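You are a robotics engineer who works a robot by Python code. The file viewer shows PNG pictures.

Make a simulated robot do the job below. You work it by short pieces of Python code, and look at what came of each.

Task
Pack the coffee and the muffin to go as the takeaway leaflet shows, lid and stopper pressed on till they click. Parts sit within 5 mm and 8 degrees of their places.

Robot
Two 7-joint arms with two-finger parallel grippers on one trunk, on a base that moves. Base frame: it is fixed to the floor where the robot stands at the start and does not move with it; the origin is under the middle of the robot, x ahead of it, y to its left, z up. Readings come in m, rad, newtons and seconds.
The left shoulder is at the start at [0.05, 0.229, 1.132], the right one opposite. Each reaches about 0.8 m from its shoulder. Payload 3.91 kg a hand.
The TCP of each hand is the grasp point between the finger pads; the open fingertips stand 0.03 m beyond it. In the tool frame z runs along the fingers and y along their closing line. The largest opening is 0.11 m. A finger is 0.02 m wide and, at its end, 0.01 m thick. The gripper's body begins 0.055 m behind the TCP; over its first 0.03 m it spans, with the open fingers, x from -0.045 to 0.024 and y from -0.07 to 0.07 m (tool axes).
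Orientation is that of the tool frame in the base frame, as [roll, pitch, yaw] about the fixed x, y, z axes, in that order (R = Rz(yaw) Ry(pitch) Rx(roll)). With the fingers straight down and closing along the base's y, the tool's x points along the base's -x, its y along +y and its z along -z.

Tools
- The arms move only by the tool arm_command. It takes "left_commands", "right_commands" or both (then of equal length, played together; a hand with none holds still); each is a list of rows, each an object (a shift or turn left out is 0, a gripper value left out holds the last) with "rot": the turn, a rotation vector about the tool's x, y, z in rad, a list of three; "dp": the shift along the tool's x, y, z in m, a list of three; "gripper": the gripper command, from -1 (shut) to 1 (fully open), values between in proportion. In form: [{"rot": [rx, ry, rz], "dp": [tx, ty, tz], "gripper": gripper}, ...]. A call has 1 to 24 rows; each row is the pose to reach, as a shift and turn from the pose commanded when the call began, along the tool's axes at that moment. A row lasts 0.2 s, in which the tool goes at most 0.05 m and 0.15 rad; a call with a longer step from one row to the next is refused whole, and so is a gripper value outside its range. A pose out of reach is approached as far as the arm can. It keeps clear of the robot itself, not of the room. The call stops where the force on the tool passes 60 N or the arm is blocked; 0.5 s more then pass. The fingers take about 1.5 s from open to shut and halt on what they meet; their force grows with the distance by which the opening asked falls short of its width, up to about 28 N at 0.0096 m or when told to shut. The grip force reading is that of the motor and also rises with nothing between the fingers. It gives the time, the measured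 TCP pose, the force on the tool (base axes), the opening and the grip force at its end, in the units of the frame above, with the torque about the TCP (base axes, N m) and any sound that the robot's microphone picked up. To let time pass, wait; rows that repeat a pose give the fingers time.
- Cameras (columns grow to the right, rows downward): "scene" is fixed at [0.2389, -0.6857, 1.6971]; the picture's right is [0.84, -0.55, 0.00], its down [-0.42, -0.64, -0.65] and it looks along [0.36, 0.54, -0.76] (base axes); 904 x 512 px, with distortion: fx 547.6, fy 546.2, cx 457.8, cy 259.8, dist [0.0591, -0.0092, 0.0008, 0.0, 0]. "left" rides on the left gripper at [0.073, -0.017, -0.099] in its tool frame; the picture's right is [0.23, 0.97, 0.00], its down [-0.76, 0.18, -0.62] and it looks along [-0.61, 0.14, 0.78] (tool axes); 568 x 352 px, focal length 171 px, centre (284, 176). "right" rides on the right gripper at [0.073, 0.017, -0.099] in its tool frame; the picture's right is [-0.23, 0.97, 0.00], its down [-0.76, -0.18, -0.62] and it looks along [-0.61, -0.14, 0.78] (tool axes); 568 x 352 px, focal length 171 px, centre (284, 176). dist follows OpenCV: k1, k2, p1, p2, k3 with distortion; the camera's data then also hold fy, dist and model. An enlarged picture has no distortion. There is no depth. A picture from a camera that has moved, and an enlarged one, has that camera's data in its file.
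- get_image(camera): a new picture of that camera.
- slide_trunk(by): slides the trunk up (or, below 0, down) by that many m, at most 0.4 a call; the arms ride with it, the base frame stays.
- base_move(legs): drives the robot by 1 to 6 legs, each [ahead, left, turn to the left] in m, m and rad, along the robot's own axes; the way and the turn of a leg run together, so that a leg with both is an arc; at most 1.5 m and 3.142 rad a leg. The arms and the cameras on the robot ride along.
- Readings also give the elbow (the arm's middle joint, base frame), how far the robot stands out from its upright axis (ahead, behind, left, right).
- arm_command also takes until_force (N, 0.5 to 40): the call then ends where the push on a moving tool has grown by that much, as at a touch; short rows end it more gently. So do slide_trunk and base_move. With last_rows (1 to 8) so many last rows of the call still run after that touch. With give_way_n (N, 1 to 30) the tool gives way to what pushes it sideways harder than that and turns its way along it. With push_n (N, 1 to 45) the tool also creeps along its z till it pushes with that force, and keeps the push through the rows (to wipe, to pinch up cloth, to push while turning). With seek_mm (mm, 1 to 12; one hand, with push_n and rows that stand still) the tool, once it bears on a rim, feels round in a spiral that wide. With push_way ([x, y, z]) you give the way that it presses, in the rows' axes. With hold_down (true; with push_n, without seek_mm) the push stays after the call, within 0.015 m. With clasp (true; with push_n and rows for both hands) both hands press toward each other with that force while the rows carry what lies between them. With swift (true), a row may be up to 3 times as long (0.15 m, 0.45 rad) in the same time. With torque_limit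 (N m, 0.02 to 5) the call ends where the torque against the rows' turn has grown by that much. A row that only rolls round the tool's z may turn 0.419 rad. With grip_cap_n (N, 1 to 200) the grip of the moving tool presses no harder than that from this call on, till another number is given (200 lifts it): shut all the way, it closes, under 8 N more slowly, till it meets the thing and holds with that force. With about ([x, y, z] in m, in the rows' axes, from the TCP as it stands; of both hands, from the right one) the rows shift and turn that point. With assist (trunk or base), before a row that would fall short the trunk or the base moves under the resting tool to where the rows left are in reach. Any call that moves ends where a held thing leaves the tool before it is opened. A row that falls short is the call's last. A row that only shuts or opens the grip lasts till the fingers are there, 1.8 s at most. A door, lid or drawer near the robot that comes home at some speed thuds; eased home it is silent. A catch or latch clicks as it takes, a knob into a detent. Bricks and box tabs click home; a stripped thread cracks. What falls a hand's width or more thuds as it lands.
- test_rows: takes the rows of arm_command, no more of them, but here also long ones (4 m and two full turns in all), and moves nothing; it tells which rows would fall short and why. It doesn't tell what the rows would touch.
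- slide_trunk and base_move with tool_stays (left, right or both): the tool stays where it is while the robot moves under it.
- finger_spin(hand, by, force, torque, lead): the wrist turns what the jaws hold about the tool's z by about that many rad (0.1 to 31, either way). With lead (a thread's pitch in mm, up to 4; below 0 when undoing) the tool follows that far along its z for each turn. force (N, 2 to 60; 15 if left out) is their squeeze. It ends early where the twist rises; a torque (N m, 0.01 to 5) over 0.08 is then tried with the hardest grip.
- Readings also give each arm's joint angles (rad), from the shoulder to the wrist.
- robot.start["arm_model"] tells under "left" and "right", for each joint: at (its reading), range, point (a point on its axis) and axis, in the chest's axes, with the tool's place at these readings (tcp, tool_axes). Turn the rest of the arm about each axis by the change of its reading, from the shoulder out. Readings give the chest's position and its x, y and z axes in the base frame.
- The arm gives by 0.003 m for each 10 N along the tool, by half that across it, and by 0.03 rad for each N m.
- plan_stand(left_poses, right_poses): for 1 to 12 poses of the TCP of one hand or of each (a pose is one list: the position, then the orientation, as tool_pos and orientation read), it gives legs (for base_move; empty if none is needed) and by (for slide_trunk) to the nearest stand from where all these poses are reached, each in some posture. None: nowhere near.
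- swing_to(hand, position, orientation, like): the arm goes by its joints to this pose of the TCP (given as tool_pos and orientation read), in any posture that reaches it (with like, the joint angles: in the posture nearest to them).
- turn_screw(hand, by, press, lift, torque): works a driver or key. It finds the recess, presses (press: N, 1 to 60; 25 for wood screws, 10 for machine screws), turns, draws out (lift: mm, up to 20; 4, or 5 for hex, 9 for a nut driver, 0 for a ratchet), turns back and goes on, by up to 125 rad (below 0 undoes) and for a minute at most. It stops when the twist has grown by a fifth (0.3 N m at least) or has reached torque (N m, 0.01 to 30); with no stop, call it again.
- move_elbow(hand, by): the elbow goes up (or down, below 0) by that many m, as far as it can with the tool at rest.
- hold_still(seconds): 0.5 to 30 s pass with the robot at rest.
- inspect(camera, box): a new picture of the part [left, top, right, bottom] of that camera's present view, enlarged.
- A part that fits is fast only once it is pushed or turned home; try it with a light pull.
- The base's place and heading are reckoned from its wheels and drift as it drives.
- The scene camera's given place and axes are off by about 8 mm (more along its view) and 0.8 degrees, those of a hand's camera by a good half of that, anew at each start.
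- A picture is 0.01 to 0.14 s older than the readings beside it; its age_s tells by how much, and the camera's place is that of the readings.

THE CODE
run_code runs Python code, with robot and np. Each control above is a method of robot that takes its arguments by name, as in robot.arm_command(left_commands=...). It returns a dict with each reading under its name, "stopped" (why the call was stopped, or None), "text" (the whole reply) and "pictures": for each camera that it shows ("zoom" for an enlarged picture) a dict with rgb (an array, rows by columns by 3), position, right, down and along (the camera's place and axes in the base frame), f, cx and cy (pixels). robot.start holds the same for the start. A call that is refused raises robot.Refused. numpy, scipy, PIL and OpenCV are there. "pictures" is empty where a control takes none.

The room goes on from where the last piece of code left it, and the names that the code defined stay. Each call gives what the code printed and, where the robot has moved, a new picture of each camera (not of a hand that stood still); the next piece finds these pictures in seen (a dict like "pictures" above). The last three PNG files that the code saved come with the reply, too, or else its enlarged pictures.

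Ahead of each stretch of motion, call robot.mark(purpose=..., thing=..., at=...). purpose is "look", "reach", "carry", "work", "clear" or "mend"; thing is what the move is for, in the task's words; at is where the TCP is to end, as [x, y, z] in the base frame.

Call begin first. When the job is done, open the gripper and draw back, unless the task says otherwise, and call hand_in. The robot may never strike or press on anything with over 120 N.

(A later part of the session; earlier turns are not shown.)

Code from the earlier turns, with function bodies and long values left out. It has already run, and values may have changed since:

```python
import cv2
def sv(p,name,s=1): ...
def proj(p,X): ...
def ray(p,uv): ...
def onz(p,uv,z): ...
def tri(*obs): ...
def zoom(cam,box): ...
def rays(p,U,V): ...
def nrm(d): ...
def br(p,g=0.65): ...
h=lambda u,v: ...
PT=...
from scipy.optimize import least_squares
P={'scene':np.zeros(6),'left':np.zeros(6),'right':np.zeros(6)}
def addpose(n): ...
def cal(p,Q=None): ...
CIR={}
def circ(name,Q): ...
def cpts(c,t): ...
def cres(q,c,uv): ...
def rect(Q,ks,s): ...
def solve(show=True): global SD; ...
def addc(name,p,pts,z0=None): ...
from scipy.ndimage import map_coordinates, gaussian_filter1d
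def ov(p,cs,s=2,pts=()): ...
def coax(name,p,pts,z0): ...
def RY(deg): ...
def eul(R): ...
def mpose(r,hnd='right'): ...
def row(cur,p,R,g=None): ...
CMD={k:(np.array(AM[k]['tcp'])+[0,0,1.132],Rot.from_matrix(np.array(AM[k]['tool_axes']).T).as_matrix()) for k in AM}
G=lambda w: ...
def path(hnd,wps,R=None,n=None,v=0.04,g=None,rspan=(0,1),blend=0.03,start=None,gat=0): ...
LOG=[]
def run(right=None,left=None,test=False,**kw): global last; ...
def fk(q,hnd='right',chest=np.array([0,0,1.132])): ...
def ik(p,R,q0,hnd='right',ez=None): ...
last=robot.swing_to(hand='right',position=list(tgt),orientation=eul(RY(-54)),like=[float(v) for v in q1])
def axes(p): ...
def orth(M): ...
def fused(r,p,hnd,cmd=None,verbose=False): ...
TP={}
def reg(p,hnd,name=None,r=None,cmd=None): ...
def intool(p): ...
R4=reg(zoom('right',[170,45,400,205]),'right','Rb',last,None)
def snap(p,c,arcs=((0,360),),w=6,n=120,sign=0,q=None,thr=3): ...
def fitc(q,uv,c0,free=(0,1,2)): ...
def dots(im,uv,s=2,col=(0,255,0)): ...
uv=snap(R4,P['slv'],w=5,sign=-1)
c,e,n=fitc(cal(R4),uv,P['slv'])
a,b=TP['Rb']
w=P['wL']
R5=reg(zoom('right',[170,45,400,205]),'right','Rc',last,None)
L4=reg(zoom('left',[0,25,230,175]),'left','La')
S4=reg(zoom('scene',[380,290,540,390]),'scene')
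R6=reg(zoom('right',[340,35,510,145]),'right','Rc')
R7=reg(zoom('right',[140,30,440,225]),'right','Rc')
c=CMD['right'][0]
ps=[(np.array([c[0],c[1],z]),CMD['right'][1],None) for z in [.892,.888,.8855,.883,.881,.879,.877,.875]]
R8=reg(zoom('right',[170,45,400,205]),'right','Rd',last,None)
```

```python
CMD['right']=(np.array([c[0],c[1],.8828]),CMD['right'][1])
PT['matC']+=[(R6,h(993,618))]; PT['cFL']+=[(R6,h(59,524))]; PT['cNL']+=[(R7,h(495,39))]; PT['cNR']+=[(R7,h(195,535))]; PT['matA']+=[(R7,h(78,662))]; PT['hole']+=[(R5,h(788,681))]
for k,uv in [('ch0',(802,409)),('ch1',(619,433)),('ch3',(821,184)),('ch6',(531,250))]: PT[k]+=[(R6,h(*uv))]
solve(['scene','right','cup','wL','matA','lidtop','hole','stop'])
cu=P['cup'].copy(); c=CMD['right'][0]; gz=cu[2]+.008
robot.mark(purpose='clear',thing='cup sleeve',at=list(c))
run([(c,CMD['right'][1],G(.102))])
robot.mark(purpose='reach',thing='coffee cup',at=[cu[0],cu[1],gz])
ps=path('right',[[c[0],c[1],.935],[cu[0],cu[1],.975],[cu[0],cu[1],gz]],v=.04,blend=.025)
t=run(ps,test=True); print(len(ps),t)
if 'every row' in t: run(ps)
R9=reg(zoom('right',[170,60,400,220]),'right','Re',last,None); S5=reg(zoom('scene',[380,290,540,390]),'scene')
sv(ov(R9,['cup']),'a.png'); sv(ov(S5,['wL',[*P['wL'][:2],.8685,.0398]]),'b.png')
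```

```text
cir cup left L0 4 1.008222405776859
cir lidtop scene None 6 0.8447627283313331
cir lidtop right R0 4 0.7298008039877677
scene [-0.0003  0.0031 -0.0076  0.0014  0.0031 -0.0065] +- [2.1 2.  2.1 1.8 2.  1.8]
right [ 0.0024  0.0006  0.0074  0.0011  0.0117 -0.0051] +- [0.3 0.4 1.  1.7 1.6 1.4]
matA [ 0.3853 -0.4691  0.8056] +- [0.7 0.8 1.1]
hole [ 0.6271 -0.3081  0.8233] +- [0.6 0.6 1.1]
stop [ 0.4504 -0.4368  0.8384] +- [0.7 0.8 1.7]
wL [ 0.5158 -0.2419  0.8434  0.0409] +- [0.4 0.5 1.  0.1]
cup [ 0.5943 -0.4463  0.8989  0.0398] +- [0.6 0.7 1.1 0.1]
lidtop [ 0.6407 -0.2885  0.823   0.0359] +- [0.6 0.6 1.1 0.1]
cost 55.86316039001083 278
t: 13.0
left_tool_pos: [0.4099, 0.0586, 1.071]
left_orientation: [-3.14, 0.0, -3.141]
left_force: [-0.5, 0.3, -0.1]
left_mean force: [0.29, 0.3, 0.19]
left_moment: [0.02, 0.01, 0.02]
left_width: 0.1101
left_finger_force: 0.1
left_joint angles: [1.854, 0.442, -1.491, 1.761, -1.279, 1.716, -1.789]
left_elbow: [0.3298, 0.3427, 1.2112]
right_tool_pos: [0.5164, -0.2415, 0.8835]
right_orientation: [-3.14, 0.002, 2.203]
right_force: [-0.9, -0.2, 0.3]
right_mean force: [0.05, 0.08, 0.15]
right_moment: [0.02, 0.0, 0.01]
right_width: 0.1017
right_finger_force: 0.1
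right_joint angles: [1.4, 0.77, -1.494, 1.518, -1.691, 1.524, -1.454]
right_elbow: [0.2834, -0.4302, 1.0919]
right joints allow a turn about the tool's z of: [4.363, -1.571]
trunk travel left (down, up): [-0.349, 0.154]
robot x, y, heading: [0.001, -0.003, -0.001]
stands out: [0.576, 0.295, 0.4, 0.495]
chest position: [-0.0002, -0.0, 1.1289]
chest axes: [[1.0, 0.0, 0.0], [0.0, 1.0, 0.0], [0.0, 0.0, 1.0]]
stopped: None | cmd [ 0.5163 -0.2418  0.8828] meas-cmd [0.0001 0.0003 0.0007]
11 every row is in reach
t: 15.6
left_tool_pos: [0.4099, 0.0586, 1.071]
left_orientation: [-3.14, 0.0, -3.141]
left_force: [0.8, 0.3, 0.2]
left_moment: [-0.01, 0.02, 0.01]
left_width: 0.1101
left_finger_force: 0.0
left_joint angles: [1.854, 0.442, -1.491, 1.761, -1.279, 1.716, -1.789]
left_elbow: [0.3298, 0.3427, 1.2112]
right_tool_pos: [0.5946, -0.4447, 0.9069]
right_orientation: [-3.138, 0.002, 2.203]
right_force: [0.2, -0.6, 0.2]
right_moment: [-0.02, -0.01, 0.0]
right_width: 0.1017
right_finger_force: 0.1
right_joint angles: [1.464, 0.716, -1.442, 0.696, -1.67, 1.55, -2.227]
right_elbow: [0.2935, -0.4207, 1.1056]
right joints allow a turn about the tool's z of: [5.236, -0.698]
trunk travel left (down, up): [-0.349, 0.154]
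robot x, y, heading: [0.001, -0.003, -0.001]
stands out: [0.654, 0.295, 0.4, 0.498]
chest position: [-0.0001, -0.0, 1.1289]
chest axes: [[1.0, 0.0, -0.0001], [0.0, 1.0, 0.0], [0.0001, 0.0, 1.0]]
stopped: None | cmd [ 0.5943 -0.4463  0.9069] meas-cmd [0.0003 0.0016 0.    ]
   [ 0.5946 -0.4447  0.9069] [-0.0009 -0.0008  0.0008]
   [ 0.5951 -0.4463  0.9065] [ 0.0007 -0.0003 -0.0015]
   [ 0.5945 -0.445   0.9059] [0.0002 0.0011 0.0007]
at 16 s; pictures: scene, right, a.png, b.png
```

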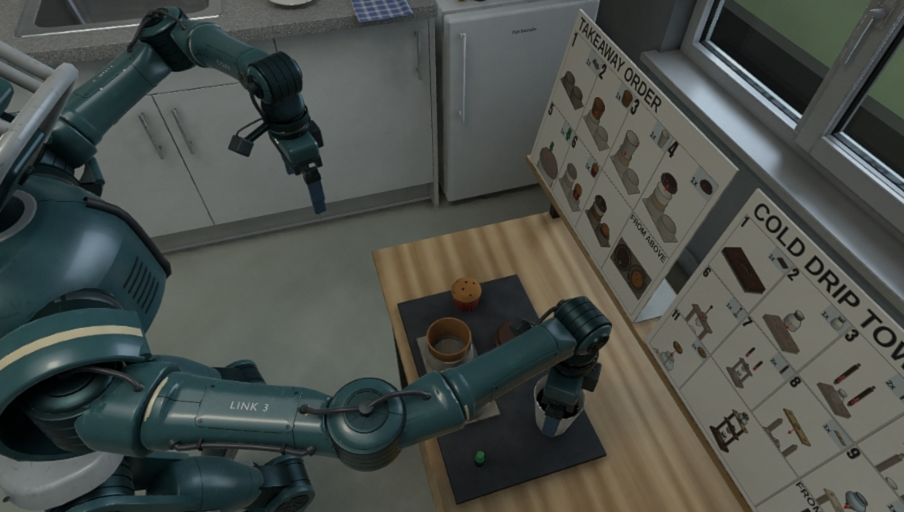

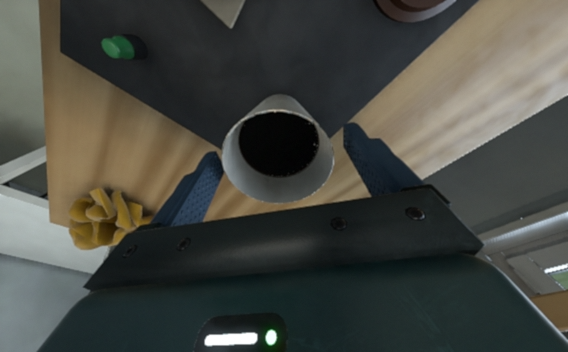

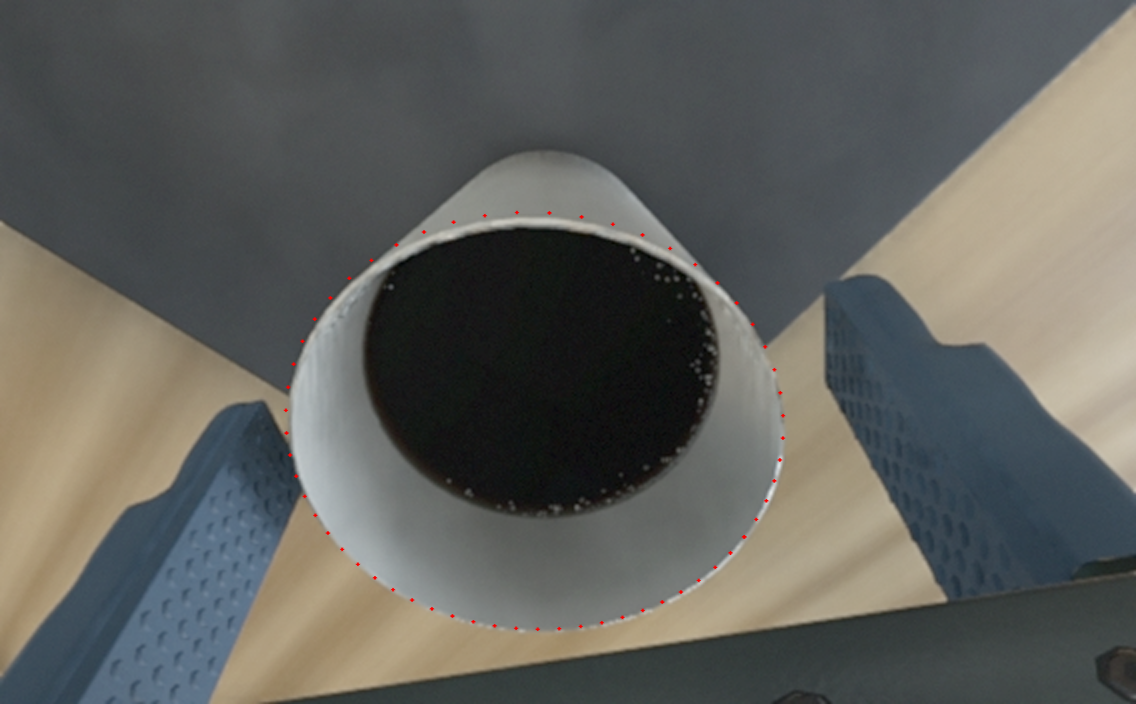

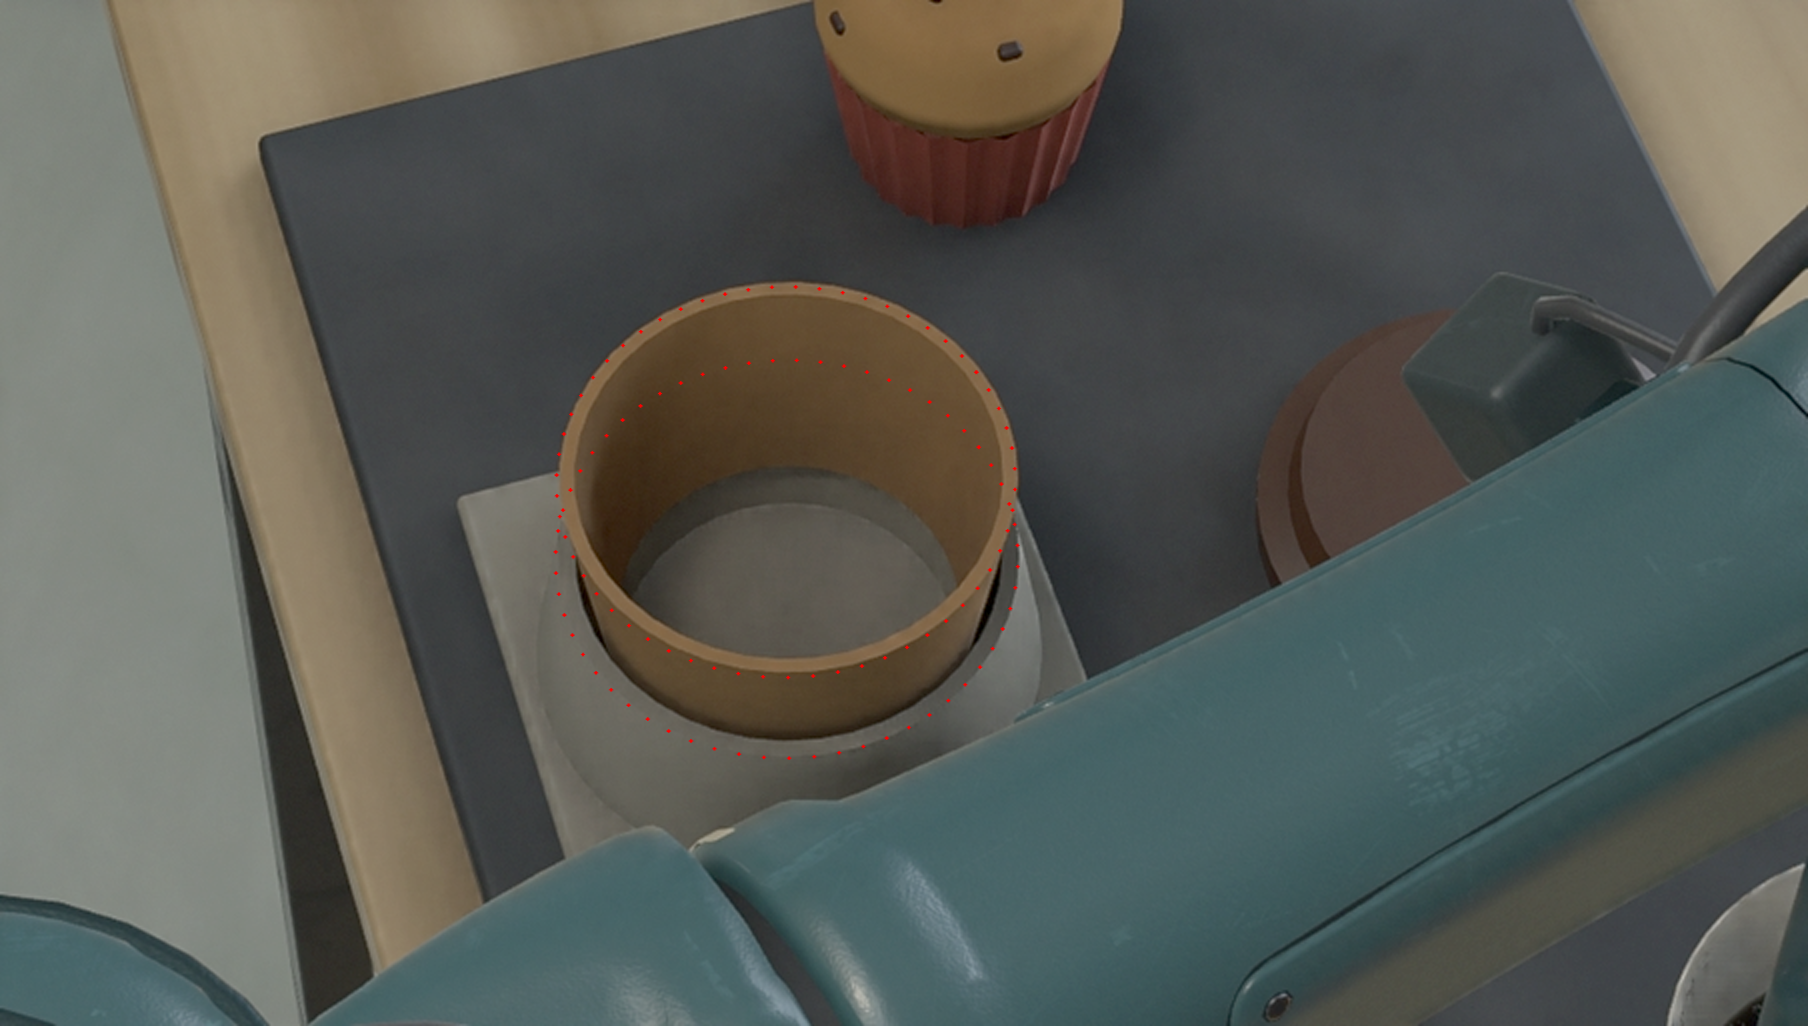

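```python
addc('cup',R9,[(290,410),(535,218),(785,440),(550,632),(380,258),(700,270)])
R10=reg(zoom('right',[45,10,165,85]),'right','Re'); R11=reg(zoom('right',[185,0,300,70]),'right','Re')
c_,e,n=fitc(cal(R9),CIR['cup'][-1][1],P['cup']); a,b=TP['Re']; print('cup in tool',b.T@(c_[:3]-a),e)
KEYS=['t','right_tool_pos','right_orientation','right_force','right_mean force','right_moment','right_width','right_finger_force','right_joint angles','right_elbow']
def brief(r):
    print('\n'.join(l for l in r['text'].split('\n') if not l.startswith(('left','trunk','robot x','stands','chest'))))
def run(right=None,left=None,test=False,**kw):
    a={}
    for hnd,ps in (('right',right),('left',left)):
        if ps: a[hnd+'_commands']=[row(CMD[hnd],*p) for p in ps]
    if test: return robot.test_rows(**a)['text']
    global last
    r=robot.arm_command(**a,**kw); last=r
    for hnd,ps in (('right',right),('left',left)):
        if ps: CMD[hnd]=(np.array(ps[-1][0]),ps[-1][1])
    LOG.append((dict(CMD),{k:v for k,v in r.items() if k!='pictures'}))
    brief(r); print('cmd',CMD['right'][0],'meas-cmd',mpose(r)[0]-CMD['right'][0],'fk-cmd',fk(r['right_joint angles'],chest=np.array([0,0,r['chest position'][2]]))[0]-CMD['right'][0])
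    return r
c=CMD['right'][0]
run([(c,CMD['right'][1],-1)],grip_cap_n=12)
R12=reg(zoom('right',[170,60,400,220]),'right','Re')
sv(ov(R12,['cup']),'a.png'); sv(ov(R10,[],pts=[P['stop'],P['matA']]),'b.png'); sv(ov(R11,[],pts=[P['cFR']]),'c.png')
```

```text
cup in tool [-0.0012 -0.0006  0.0075] 0.2
t: 17.3
right_tool_pos: [0.5942, -0.4457, 0.9066]
right_orientation: [-3.139, -0.001, 2.2]
right_force: [-0.3, 0.2, 0.2]
right_mean force: [0.04, -0.06, 0.04]
right_moment: [0.03, 0.03, -0.01]
right_width: 0.0796
right_finger_force: 11.1
right_joint angles: [1.466, 0.717, -1.442, 0.696, -1.67, 1.552, -2.227]
right_elbow: [0.2935, -0.4207, 1.1056]
right joints allow a turn about the tool's z of: [5.236, -0.698]
cmd [ 0.5943 -0.4463  0.9069] meas-cmd [-0.0001  0.0006 -0.0003] fk-cmd [0.0001 0.0007 0.0002]
at 17 s; pictures: scene, right, a.png, b.png, c.png
```

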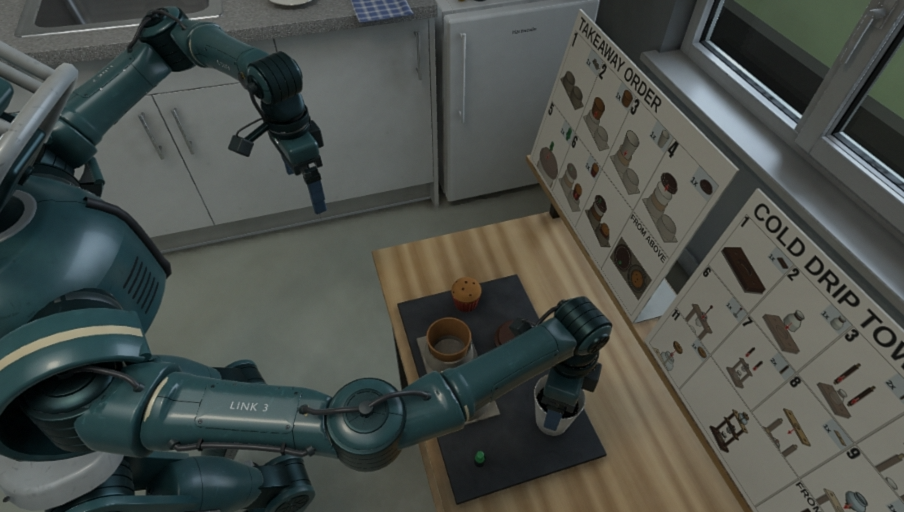

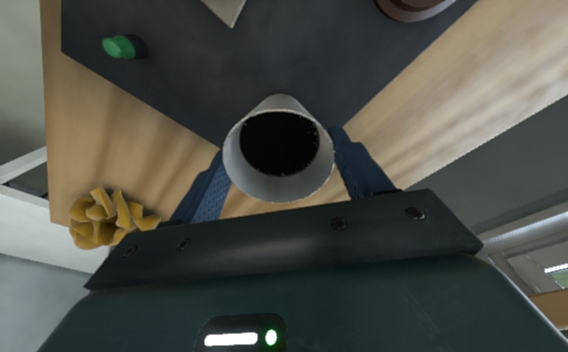

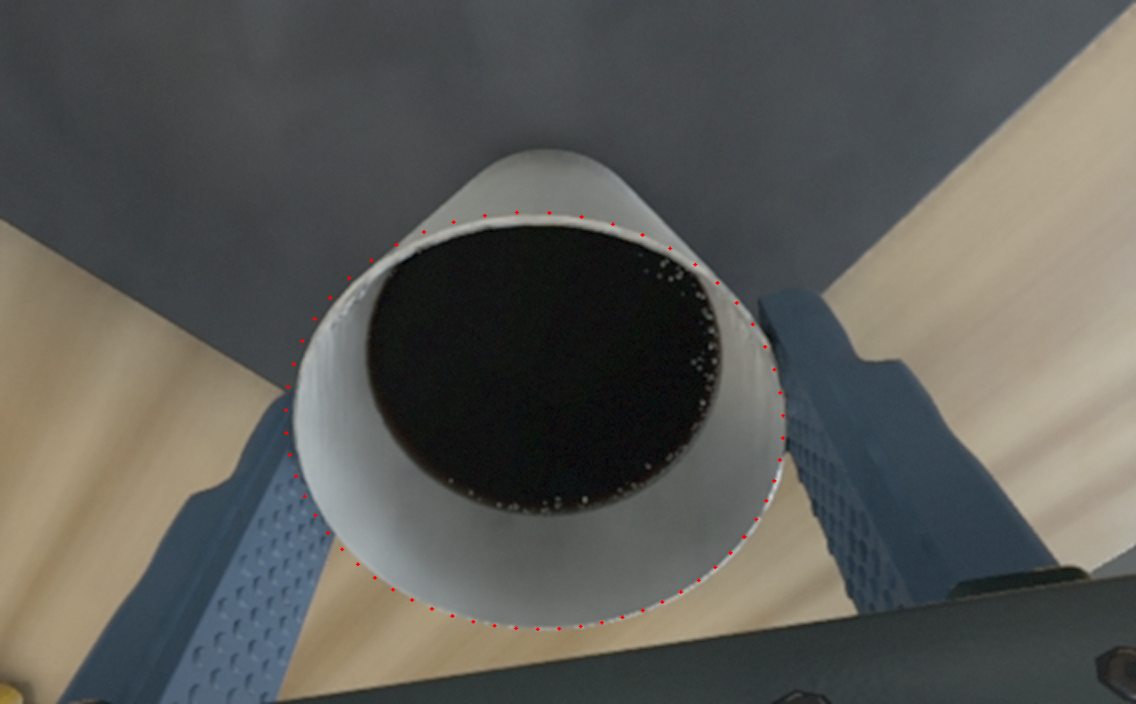

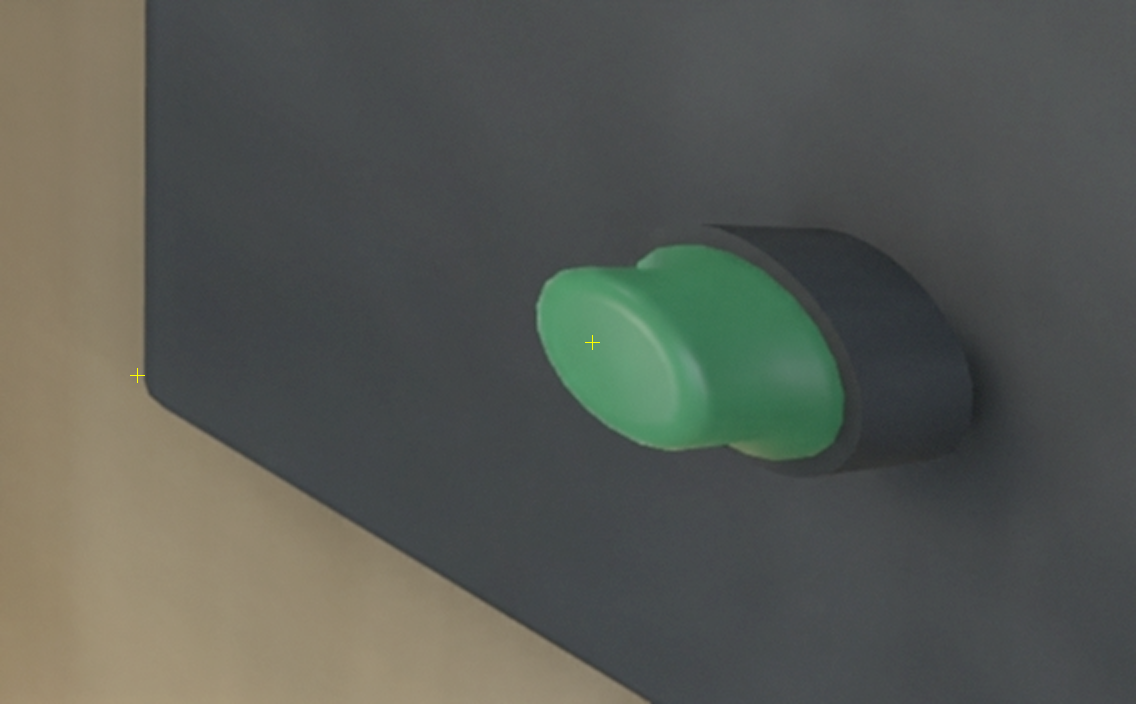

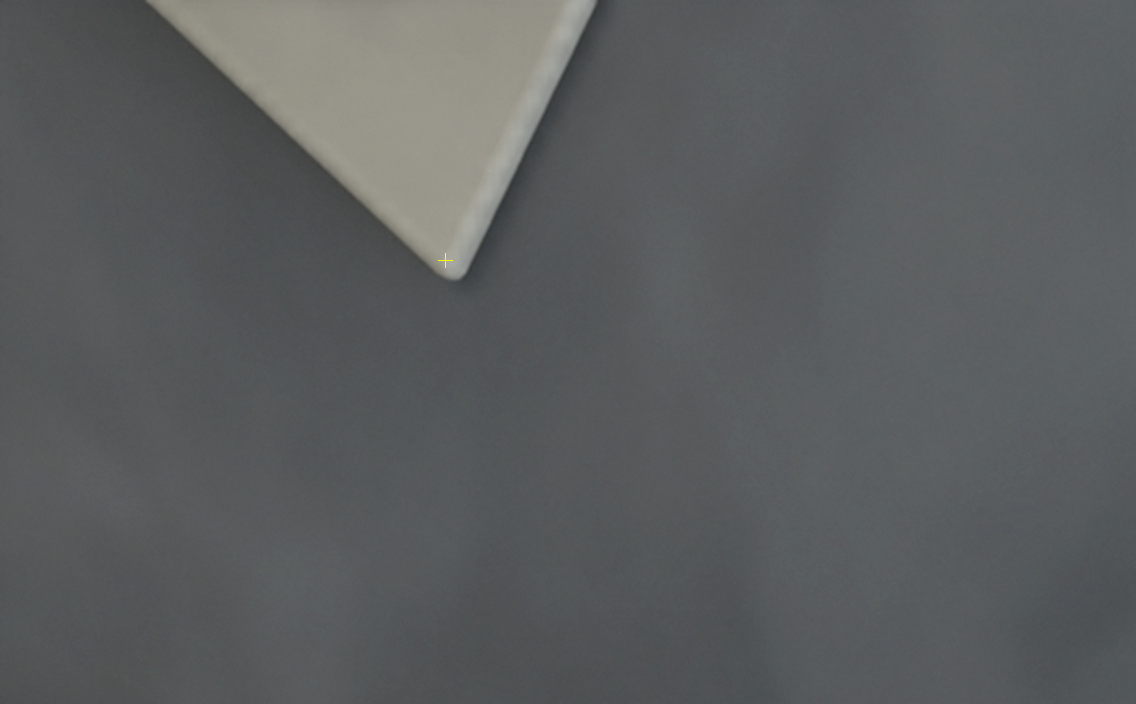

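```python
PT['matA']+=[(R10,h(145,393))]; PT['stop']+=[(R10,h(607,360))]; PT['cFR']+=[(R11,h(450,280))]
solve(['right','wL','matA','lidtop','hole','stop'])
w=P['wL']; c=CMD['right'][0]; off=CMD['right'][1]@np.array([-.0008,0,0]); tx,ty=w[0]-off[0],w[1]-off[1]
robot.mark(purpose='carry',thing='coffee cup',at=[tx,ty,.912])
ps=path('right',[[c[0],c[1],.99],[tx,ty,1.0],[tx,ty,.955]],v=.024,blend=.035)
t=run(ps,test=True); print(len(ps),t)
if 'every row' in t: run(ps)
R13=reg(zoom('right',[170,45,400,205]),'right','Rf',last,None); L5=reg(zoom('left',[0,45,230,195]),'left','La'); S6=reg(zoom('scene',[380,270,540,390]),'scene')
SLV=[*P['wL'][:2],.869,.0398]
sv(ov(R13,[SLV]),'a.png'); sv(ov(L5,[SLV]),'b.png'); sv(ov(S6,[SLV],s=1),'c.png')
```

```text
cir cup left L0 4 0.9651223698041315
cir lidtop scene None 6 0.8642114164692883
cir lidtop right R0 4 0.7493183252662604
right [ 0.0024  0.0008  0.0073  0.0019  0.0118 -0.0049] +- [0.3 0.4 1.  1.5 1.4 1.3]
matA [ 0.3852 -0.4697  0.8055] +- [0.5 0.6 1. ]
hole [ 0.6275 -0.3082  0.823 ] +- [0.5 0.5 1. ]
stop [ 0.4506 -0.4372  0.8379] +- [0.5 0.5 1. ]
wL [ 0.5159 -0.242   0.8432  0.041 ] +- [0.4 0.5 1.  0.1]
lidtop [ 0.6411 -0.2886  0.8226  0.036 ] +- [0.5 0.5 1.  0.1]
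cost 62.76654235562429 296
19 every row is in reach
t: 21.4
right_tool_pos: [0.5161, -0.2414, 0.9553]
right_orientation: [-3.139, -0.001, 2.2]
right_force: [-0.6, 0.0, -1.8]
right_moment: [-0.02, -0.01, 0.02]
right_width: 0.0796
right_finger_force: 10.6
right_joint angles: [1.525, 0.775, -1.445, 1.536, -1.606, 1.667, -1.445]
right_elbow: [0.2853, -0.4316, 1.1181]
right joints allow a turn about the tool's z of: [4.363, -1.571]
cmd [ 0.5155 -0.2413  0.955 ] meas-cmd [ 0.0006 -0.0001  0.0003] fk-cmd [ 0.0001  0.     -0.0001]
   [ 0.5161 -0.2414  0.9553] [ 0.0011 -0.0001 -0.0014]
   [ 0.5147 -0.2417  0.9546] [-0.001  -0.0004  0.0005]
   [ 0.5155 -0.2413  0.9549] [-0.0001  0.0006  0.0009]
at 21 s; pictures: scene, right, a.png, b.png, c.png
```

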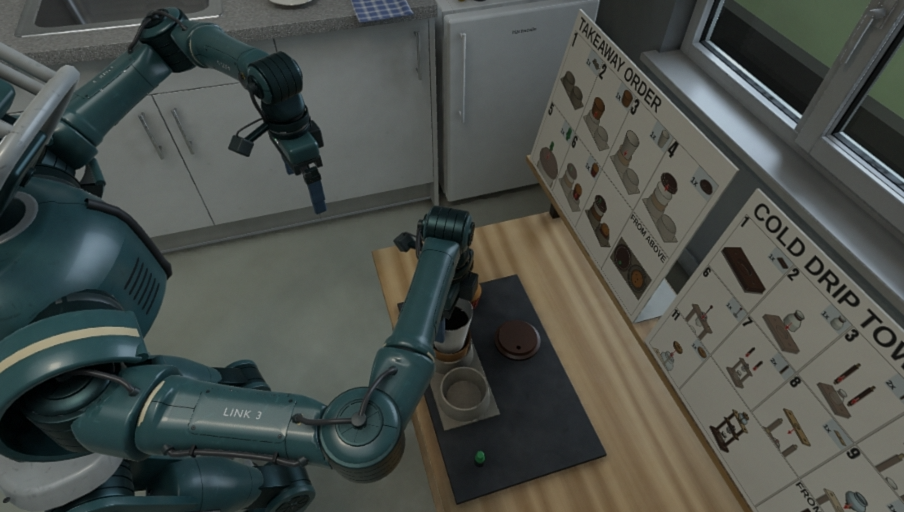

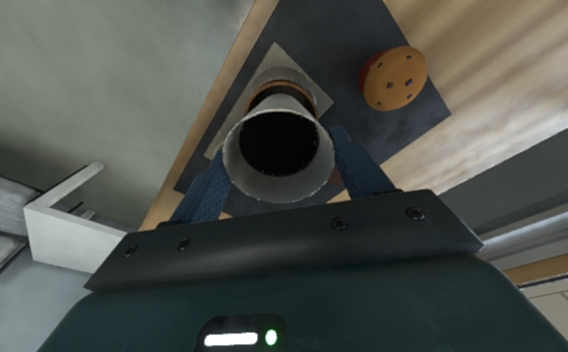

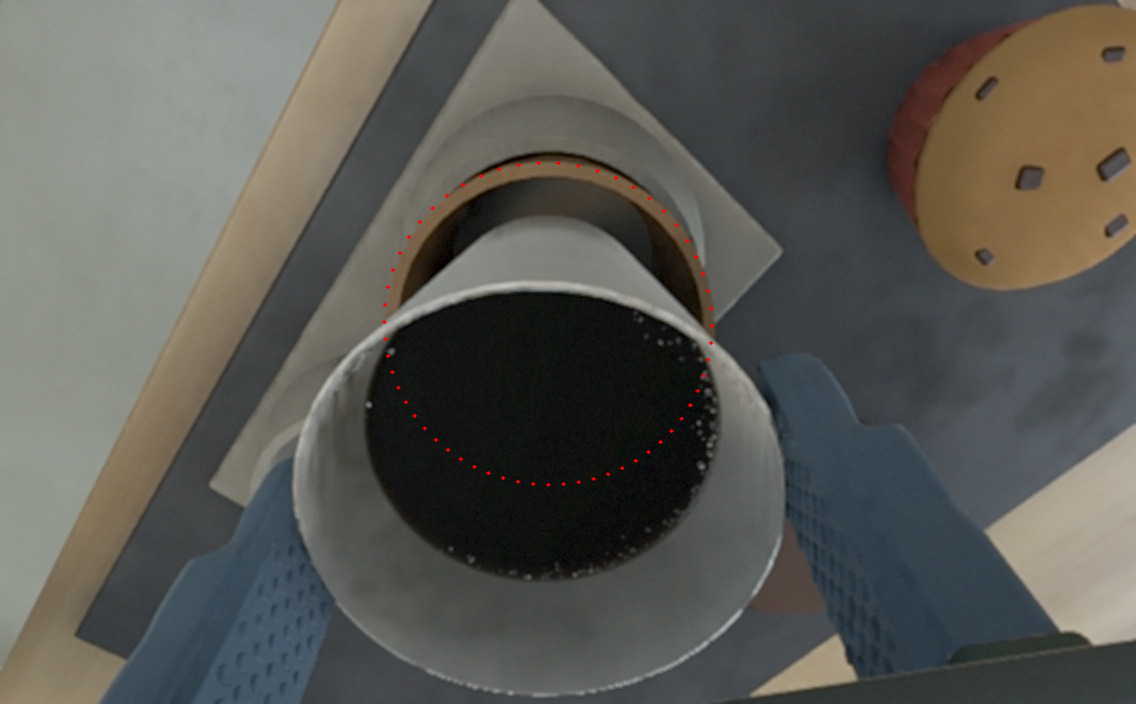

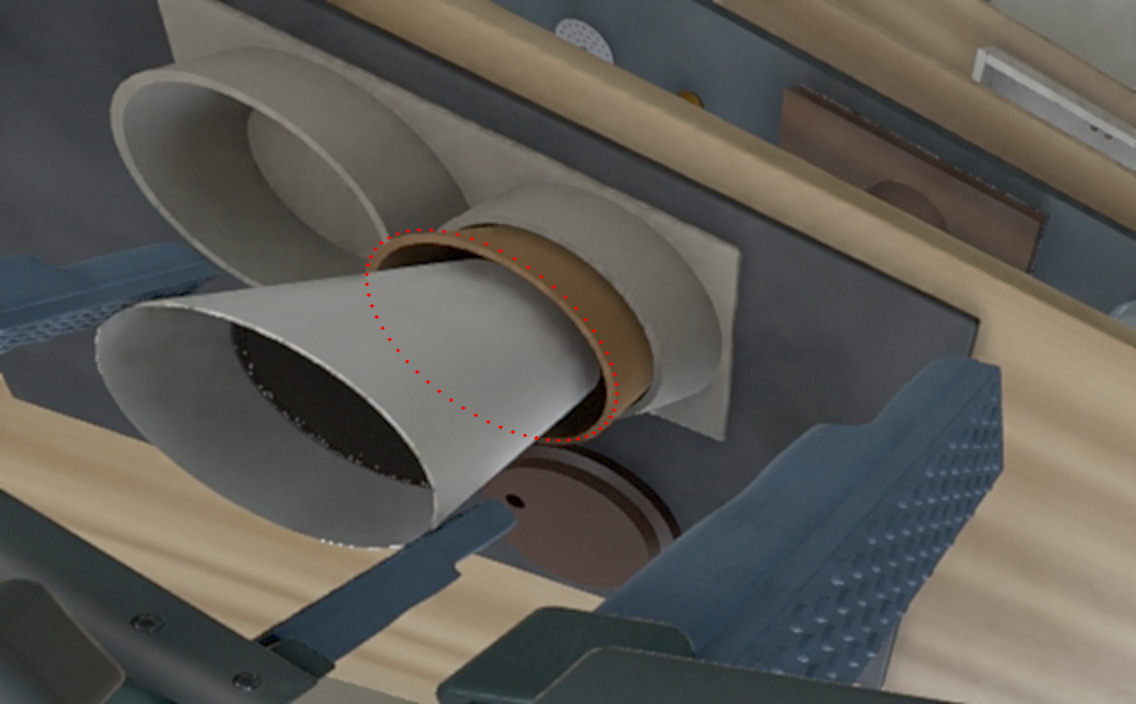

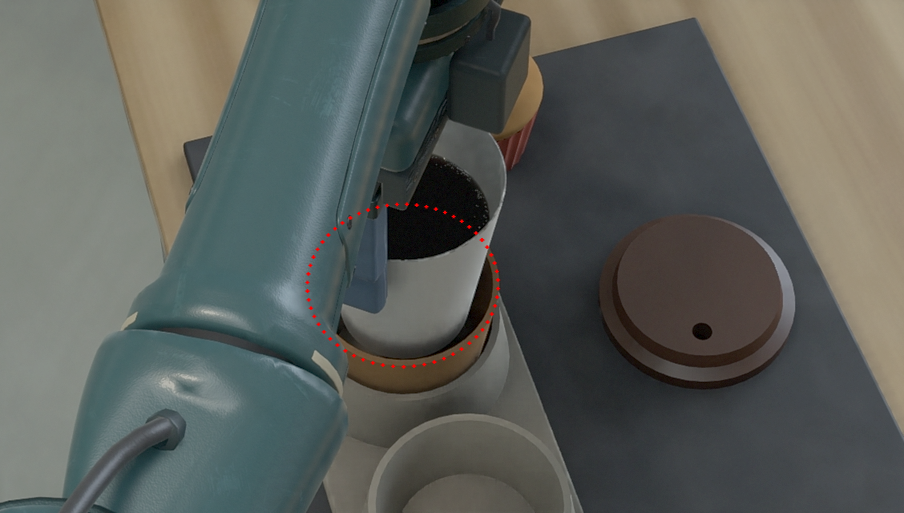

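```python
c=CMD['right'][0]
ps=[(np.array([c[0],c[1],z]),CMD['right'][1],None) for z in [.950,.945,.940,.935,.930,.925,.920,.917,.9145,.9125,.911,.9095,.908,.9065]]
run(ps,until_force=3)
R14=reg(zoom('right',[160,45,410,215]),'right','Rg',last,None); L6=reg(zoom('left',[0,45,230,195]),'left','La')
sv(ov(R14,[SLV]),'a.png'); sv(ov(L6,[SLV]),'b.png')
```

```text
t: 24.8
right_tool_pos: [0.5158, -0.2407, 0.9113]
right_orientation: [-3.139, -0.001, 2.2]
right_force: [-0.3, 0.1, -1.4]
right_moment: [0.01, 0.03, 0.01]
right_width: 0.0796
right_finger_force: 10.8
right_joint angles: [1.449, 0.777, -1.471, 1.538, -1.656, 1.585, -1.447]
right_elbow: [0.284, -0.4328, 1.1018]
right joints allow a turn about the tool's z of: [4.363, -1.571]
stopped in row 14 (right hand): the force on the tool changed by as much as was asked; the commanded pose now lies on the row's line, as far along as the tool got
cmd [ 0.5155 -0.2413  0.9065] meas-cmd [0.0003 0.0006 0.0048] fk-cmd [-0.0006  0.0005  0.0048]
   [ 0.5158 -0.2407  0.9113] [ 0.     -0.0005 -0.0014]
   [ 0.5162 -0.2418  0.9113] [-0.0002  0.0001 -0.0002]
   [ 0.5148 -0.2409  0.9113] [0.0002 0.0003 0.0017]
at 25 s; pictures: scene, right, a.png, b.png
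```

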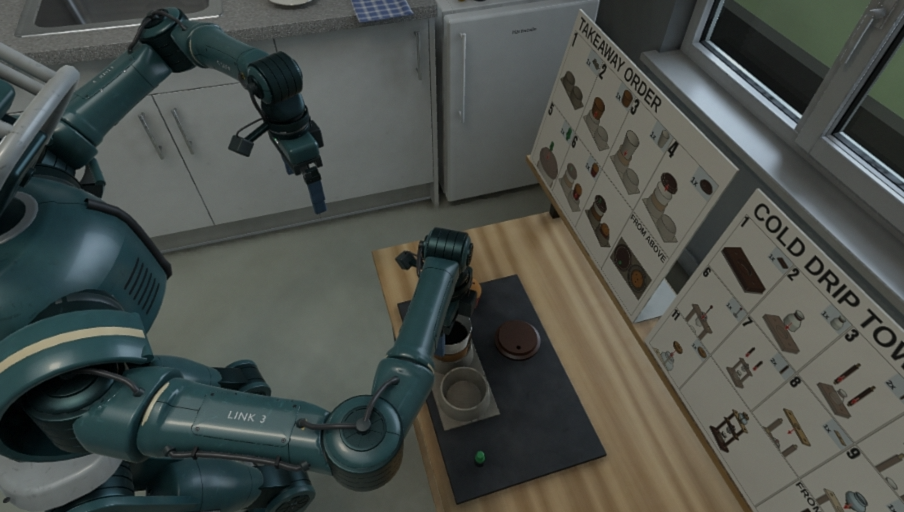

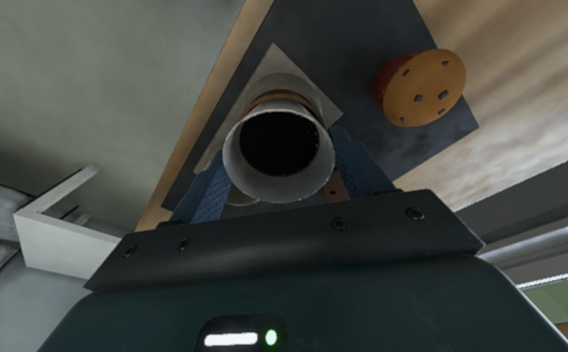

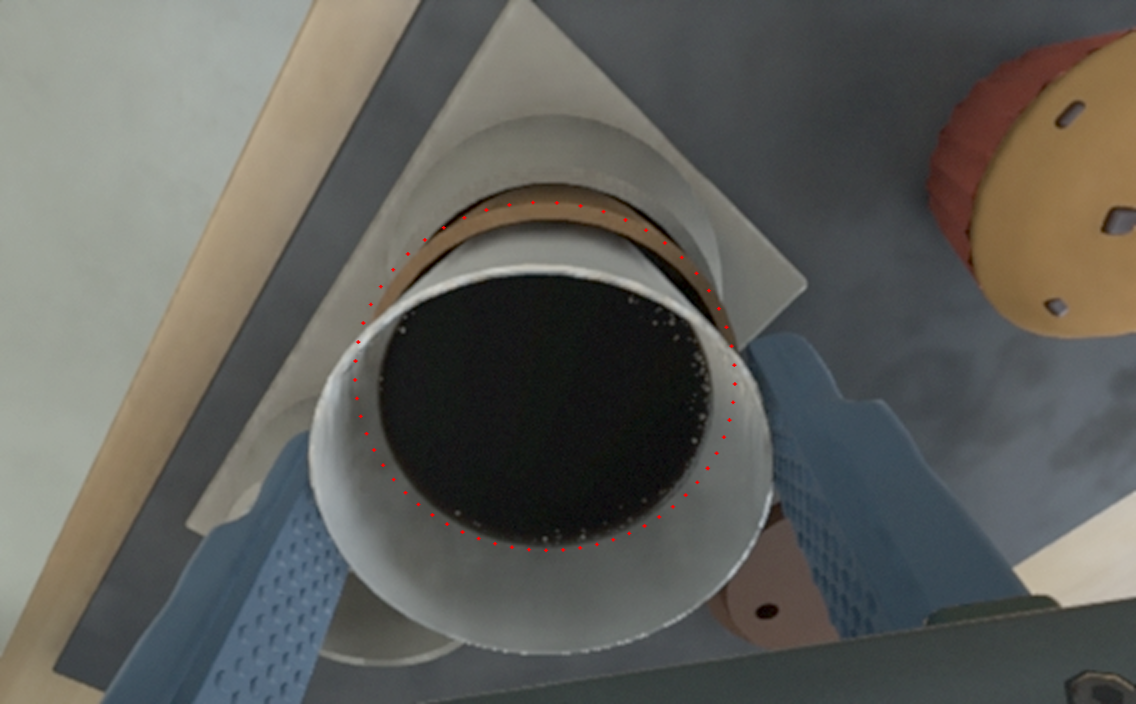

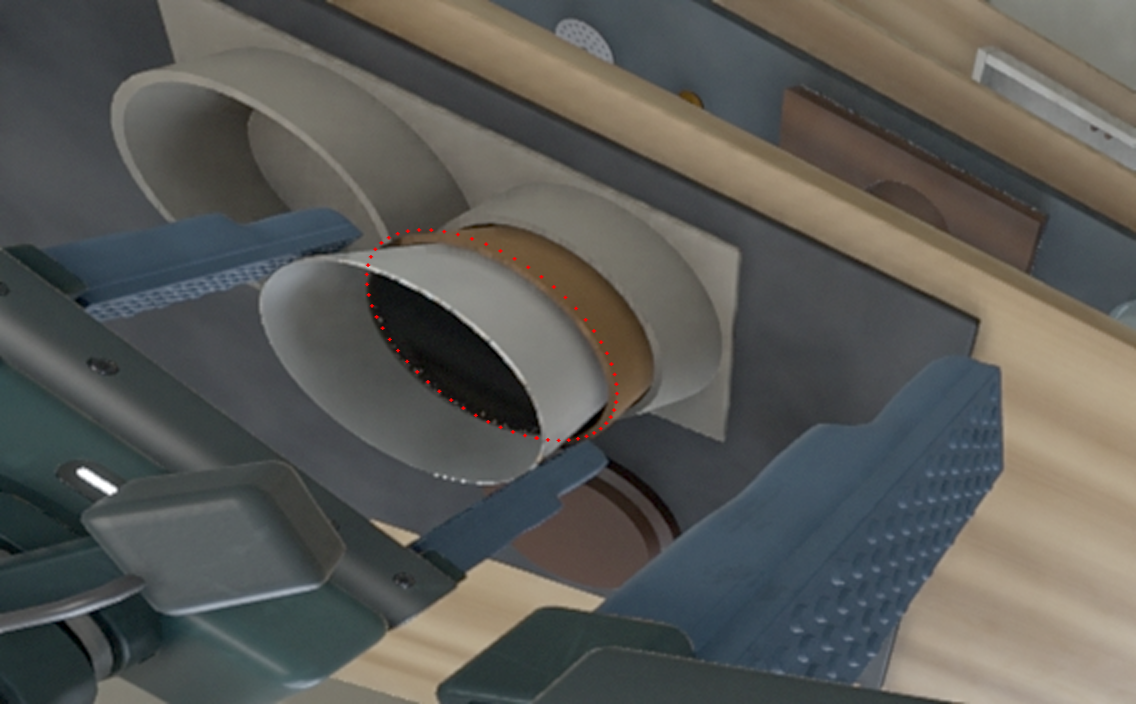

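```python
c=np.array([c[0],c[1],.9112]); CMD['right']=(c,CMD['right'][1])
robot.mark(purpose='clear',thing='coffee cup',at=list(c))
run([(c,CMD['right'][1],1)])
li=P['lidtop'].copy()
robot.mark(purpose='reach',thing='lid',at=[li[0],li[1],.837])
t=run(path('right',[[c[0],c[1],.962],[li[0]-.025,li[1]+.01,.962],[li[0],li[1],.89],[li[0],li[1],.836]],v=.04,blend=.018),test=True); print(t)
ps=path('right',[[c[0],c[1],.962],[li[0]-.025,li[1]+.01,.962],[li[0],li[1],.89],[li[0],li[1],.85]],v=.04,blend=.018)
print(np.array([p[0] for p in ps]))
if 'every row' in t:
    run(ps)
    R15=reg(zoom('right',[170,55,400,205]),'right','Rh',last,None); L7=reg(zoom('left',[20,70,170,165]),'left','La'); S7=reg(zoom('scene',[380,285,530,375]),'scene')
    CUP=[*P['wL'][:2],.9035,.0398]
    sv(ov(R15,['lidtop'],pts=[P['hole']]),'a.png'); sv(ov(L7,[CUP]),'b.png'); sv(ov(S7,[CUP]),'c.png')
```

```text
t: 25.6
right_tool_pos: [0.5159, -0.2407, 0.9114]
right_orientation: [-3.139, -0.001, 2.2]
right_force: [0.1, -0.5, -0.1]
right_mean force: [-0.04, -0.39, -0.69]
right_moment: [-0.03, 0.0, 0.01]
right_width: 0.1101
right_finger_force: 0.1
right_joint angles: [1.449, 0.777, -1.471, 1.536, -1.656, 1.585, -1.447]
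right_elbow: [0.284, -0.4328, 1.1018]
right joints allow a turn about the tool's z of: [4.363, -1.571]
cmd [ 0.5155 -0.2413  0.9112] meas-cmd [0.0004 0.0006 0.0002] fk-cmd [-0.0003 -0.      0.    ]
every row is in reach
[[ 0.5155 -0.2413  0.9198]
 [ 0.5155 -0.2414  0.9458]
 [ 0.5431 -0.2516  0.962 ]
 [ 0.5796 -0.265   0.962 ]
 [ 0.6148 -0.2781  0.9565]
 [ 0.6301 -0.2842  0.9217]
 [ 0.6404 -0.2883  0.8845]
 [ 0.6411 -0.2886  0.8586]
 [ 0.6411 -0.2886  0.85  ]]
t: 27.7
right_tool_pos: [0.6413, -0.288, 0.8511]
right_orientation: [-3.136, -0.003, 2.203]
right_force: [0.4, 0.2, 0.5]
right_moment: [-0.02, 0.01, 0.0]
right_width: 0.1101
right_finger_force: 0.0
right_joint angles: [1.403, 0.337, -1.475, 0.487, -1.681, 1.454, -2.054]
right_elbow: [0.3437, -0.3137, 1.0807]
right joints allow a turn about the tool's z of: [5.061, -0.873]
cmd [ 0.6411 -0.2886  0.85  ] meas-cmd [0.0002 0.0006 0.0011] fk-cmd [ 0.0006  0.0002 -0.0003]
   [ 0.6413 -0.288   0.8511] [0.0009 0.0015 0.0001]
   [ 0.6425 -0.2894  0.851 ] [-0.0013 -0.0009 -0.0003]
   [ 0.6417 -0.2884  0.8497] [ 0.0004 -0.0005  0.0002]
at 28 s; pictures: scene, right, a.png, b.png, c.png
```

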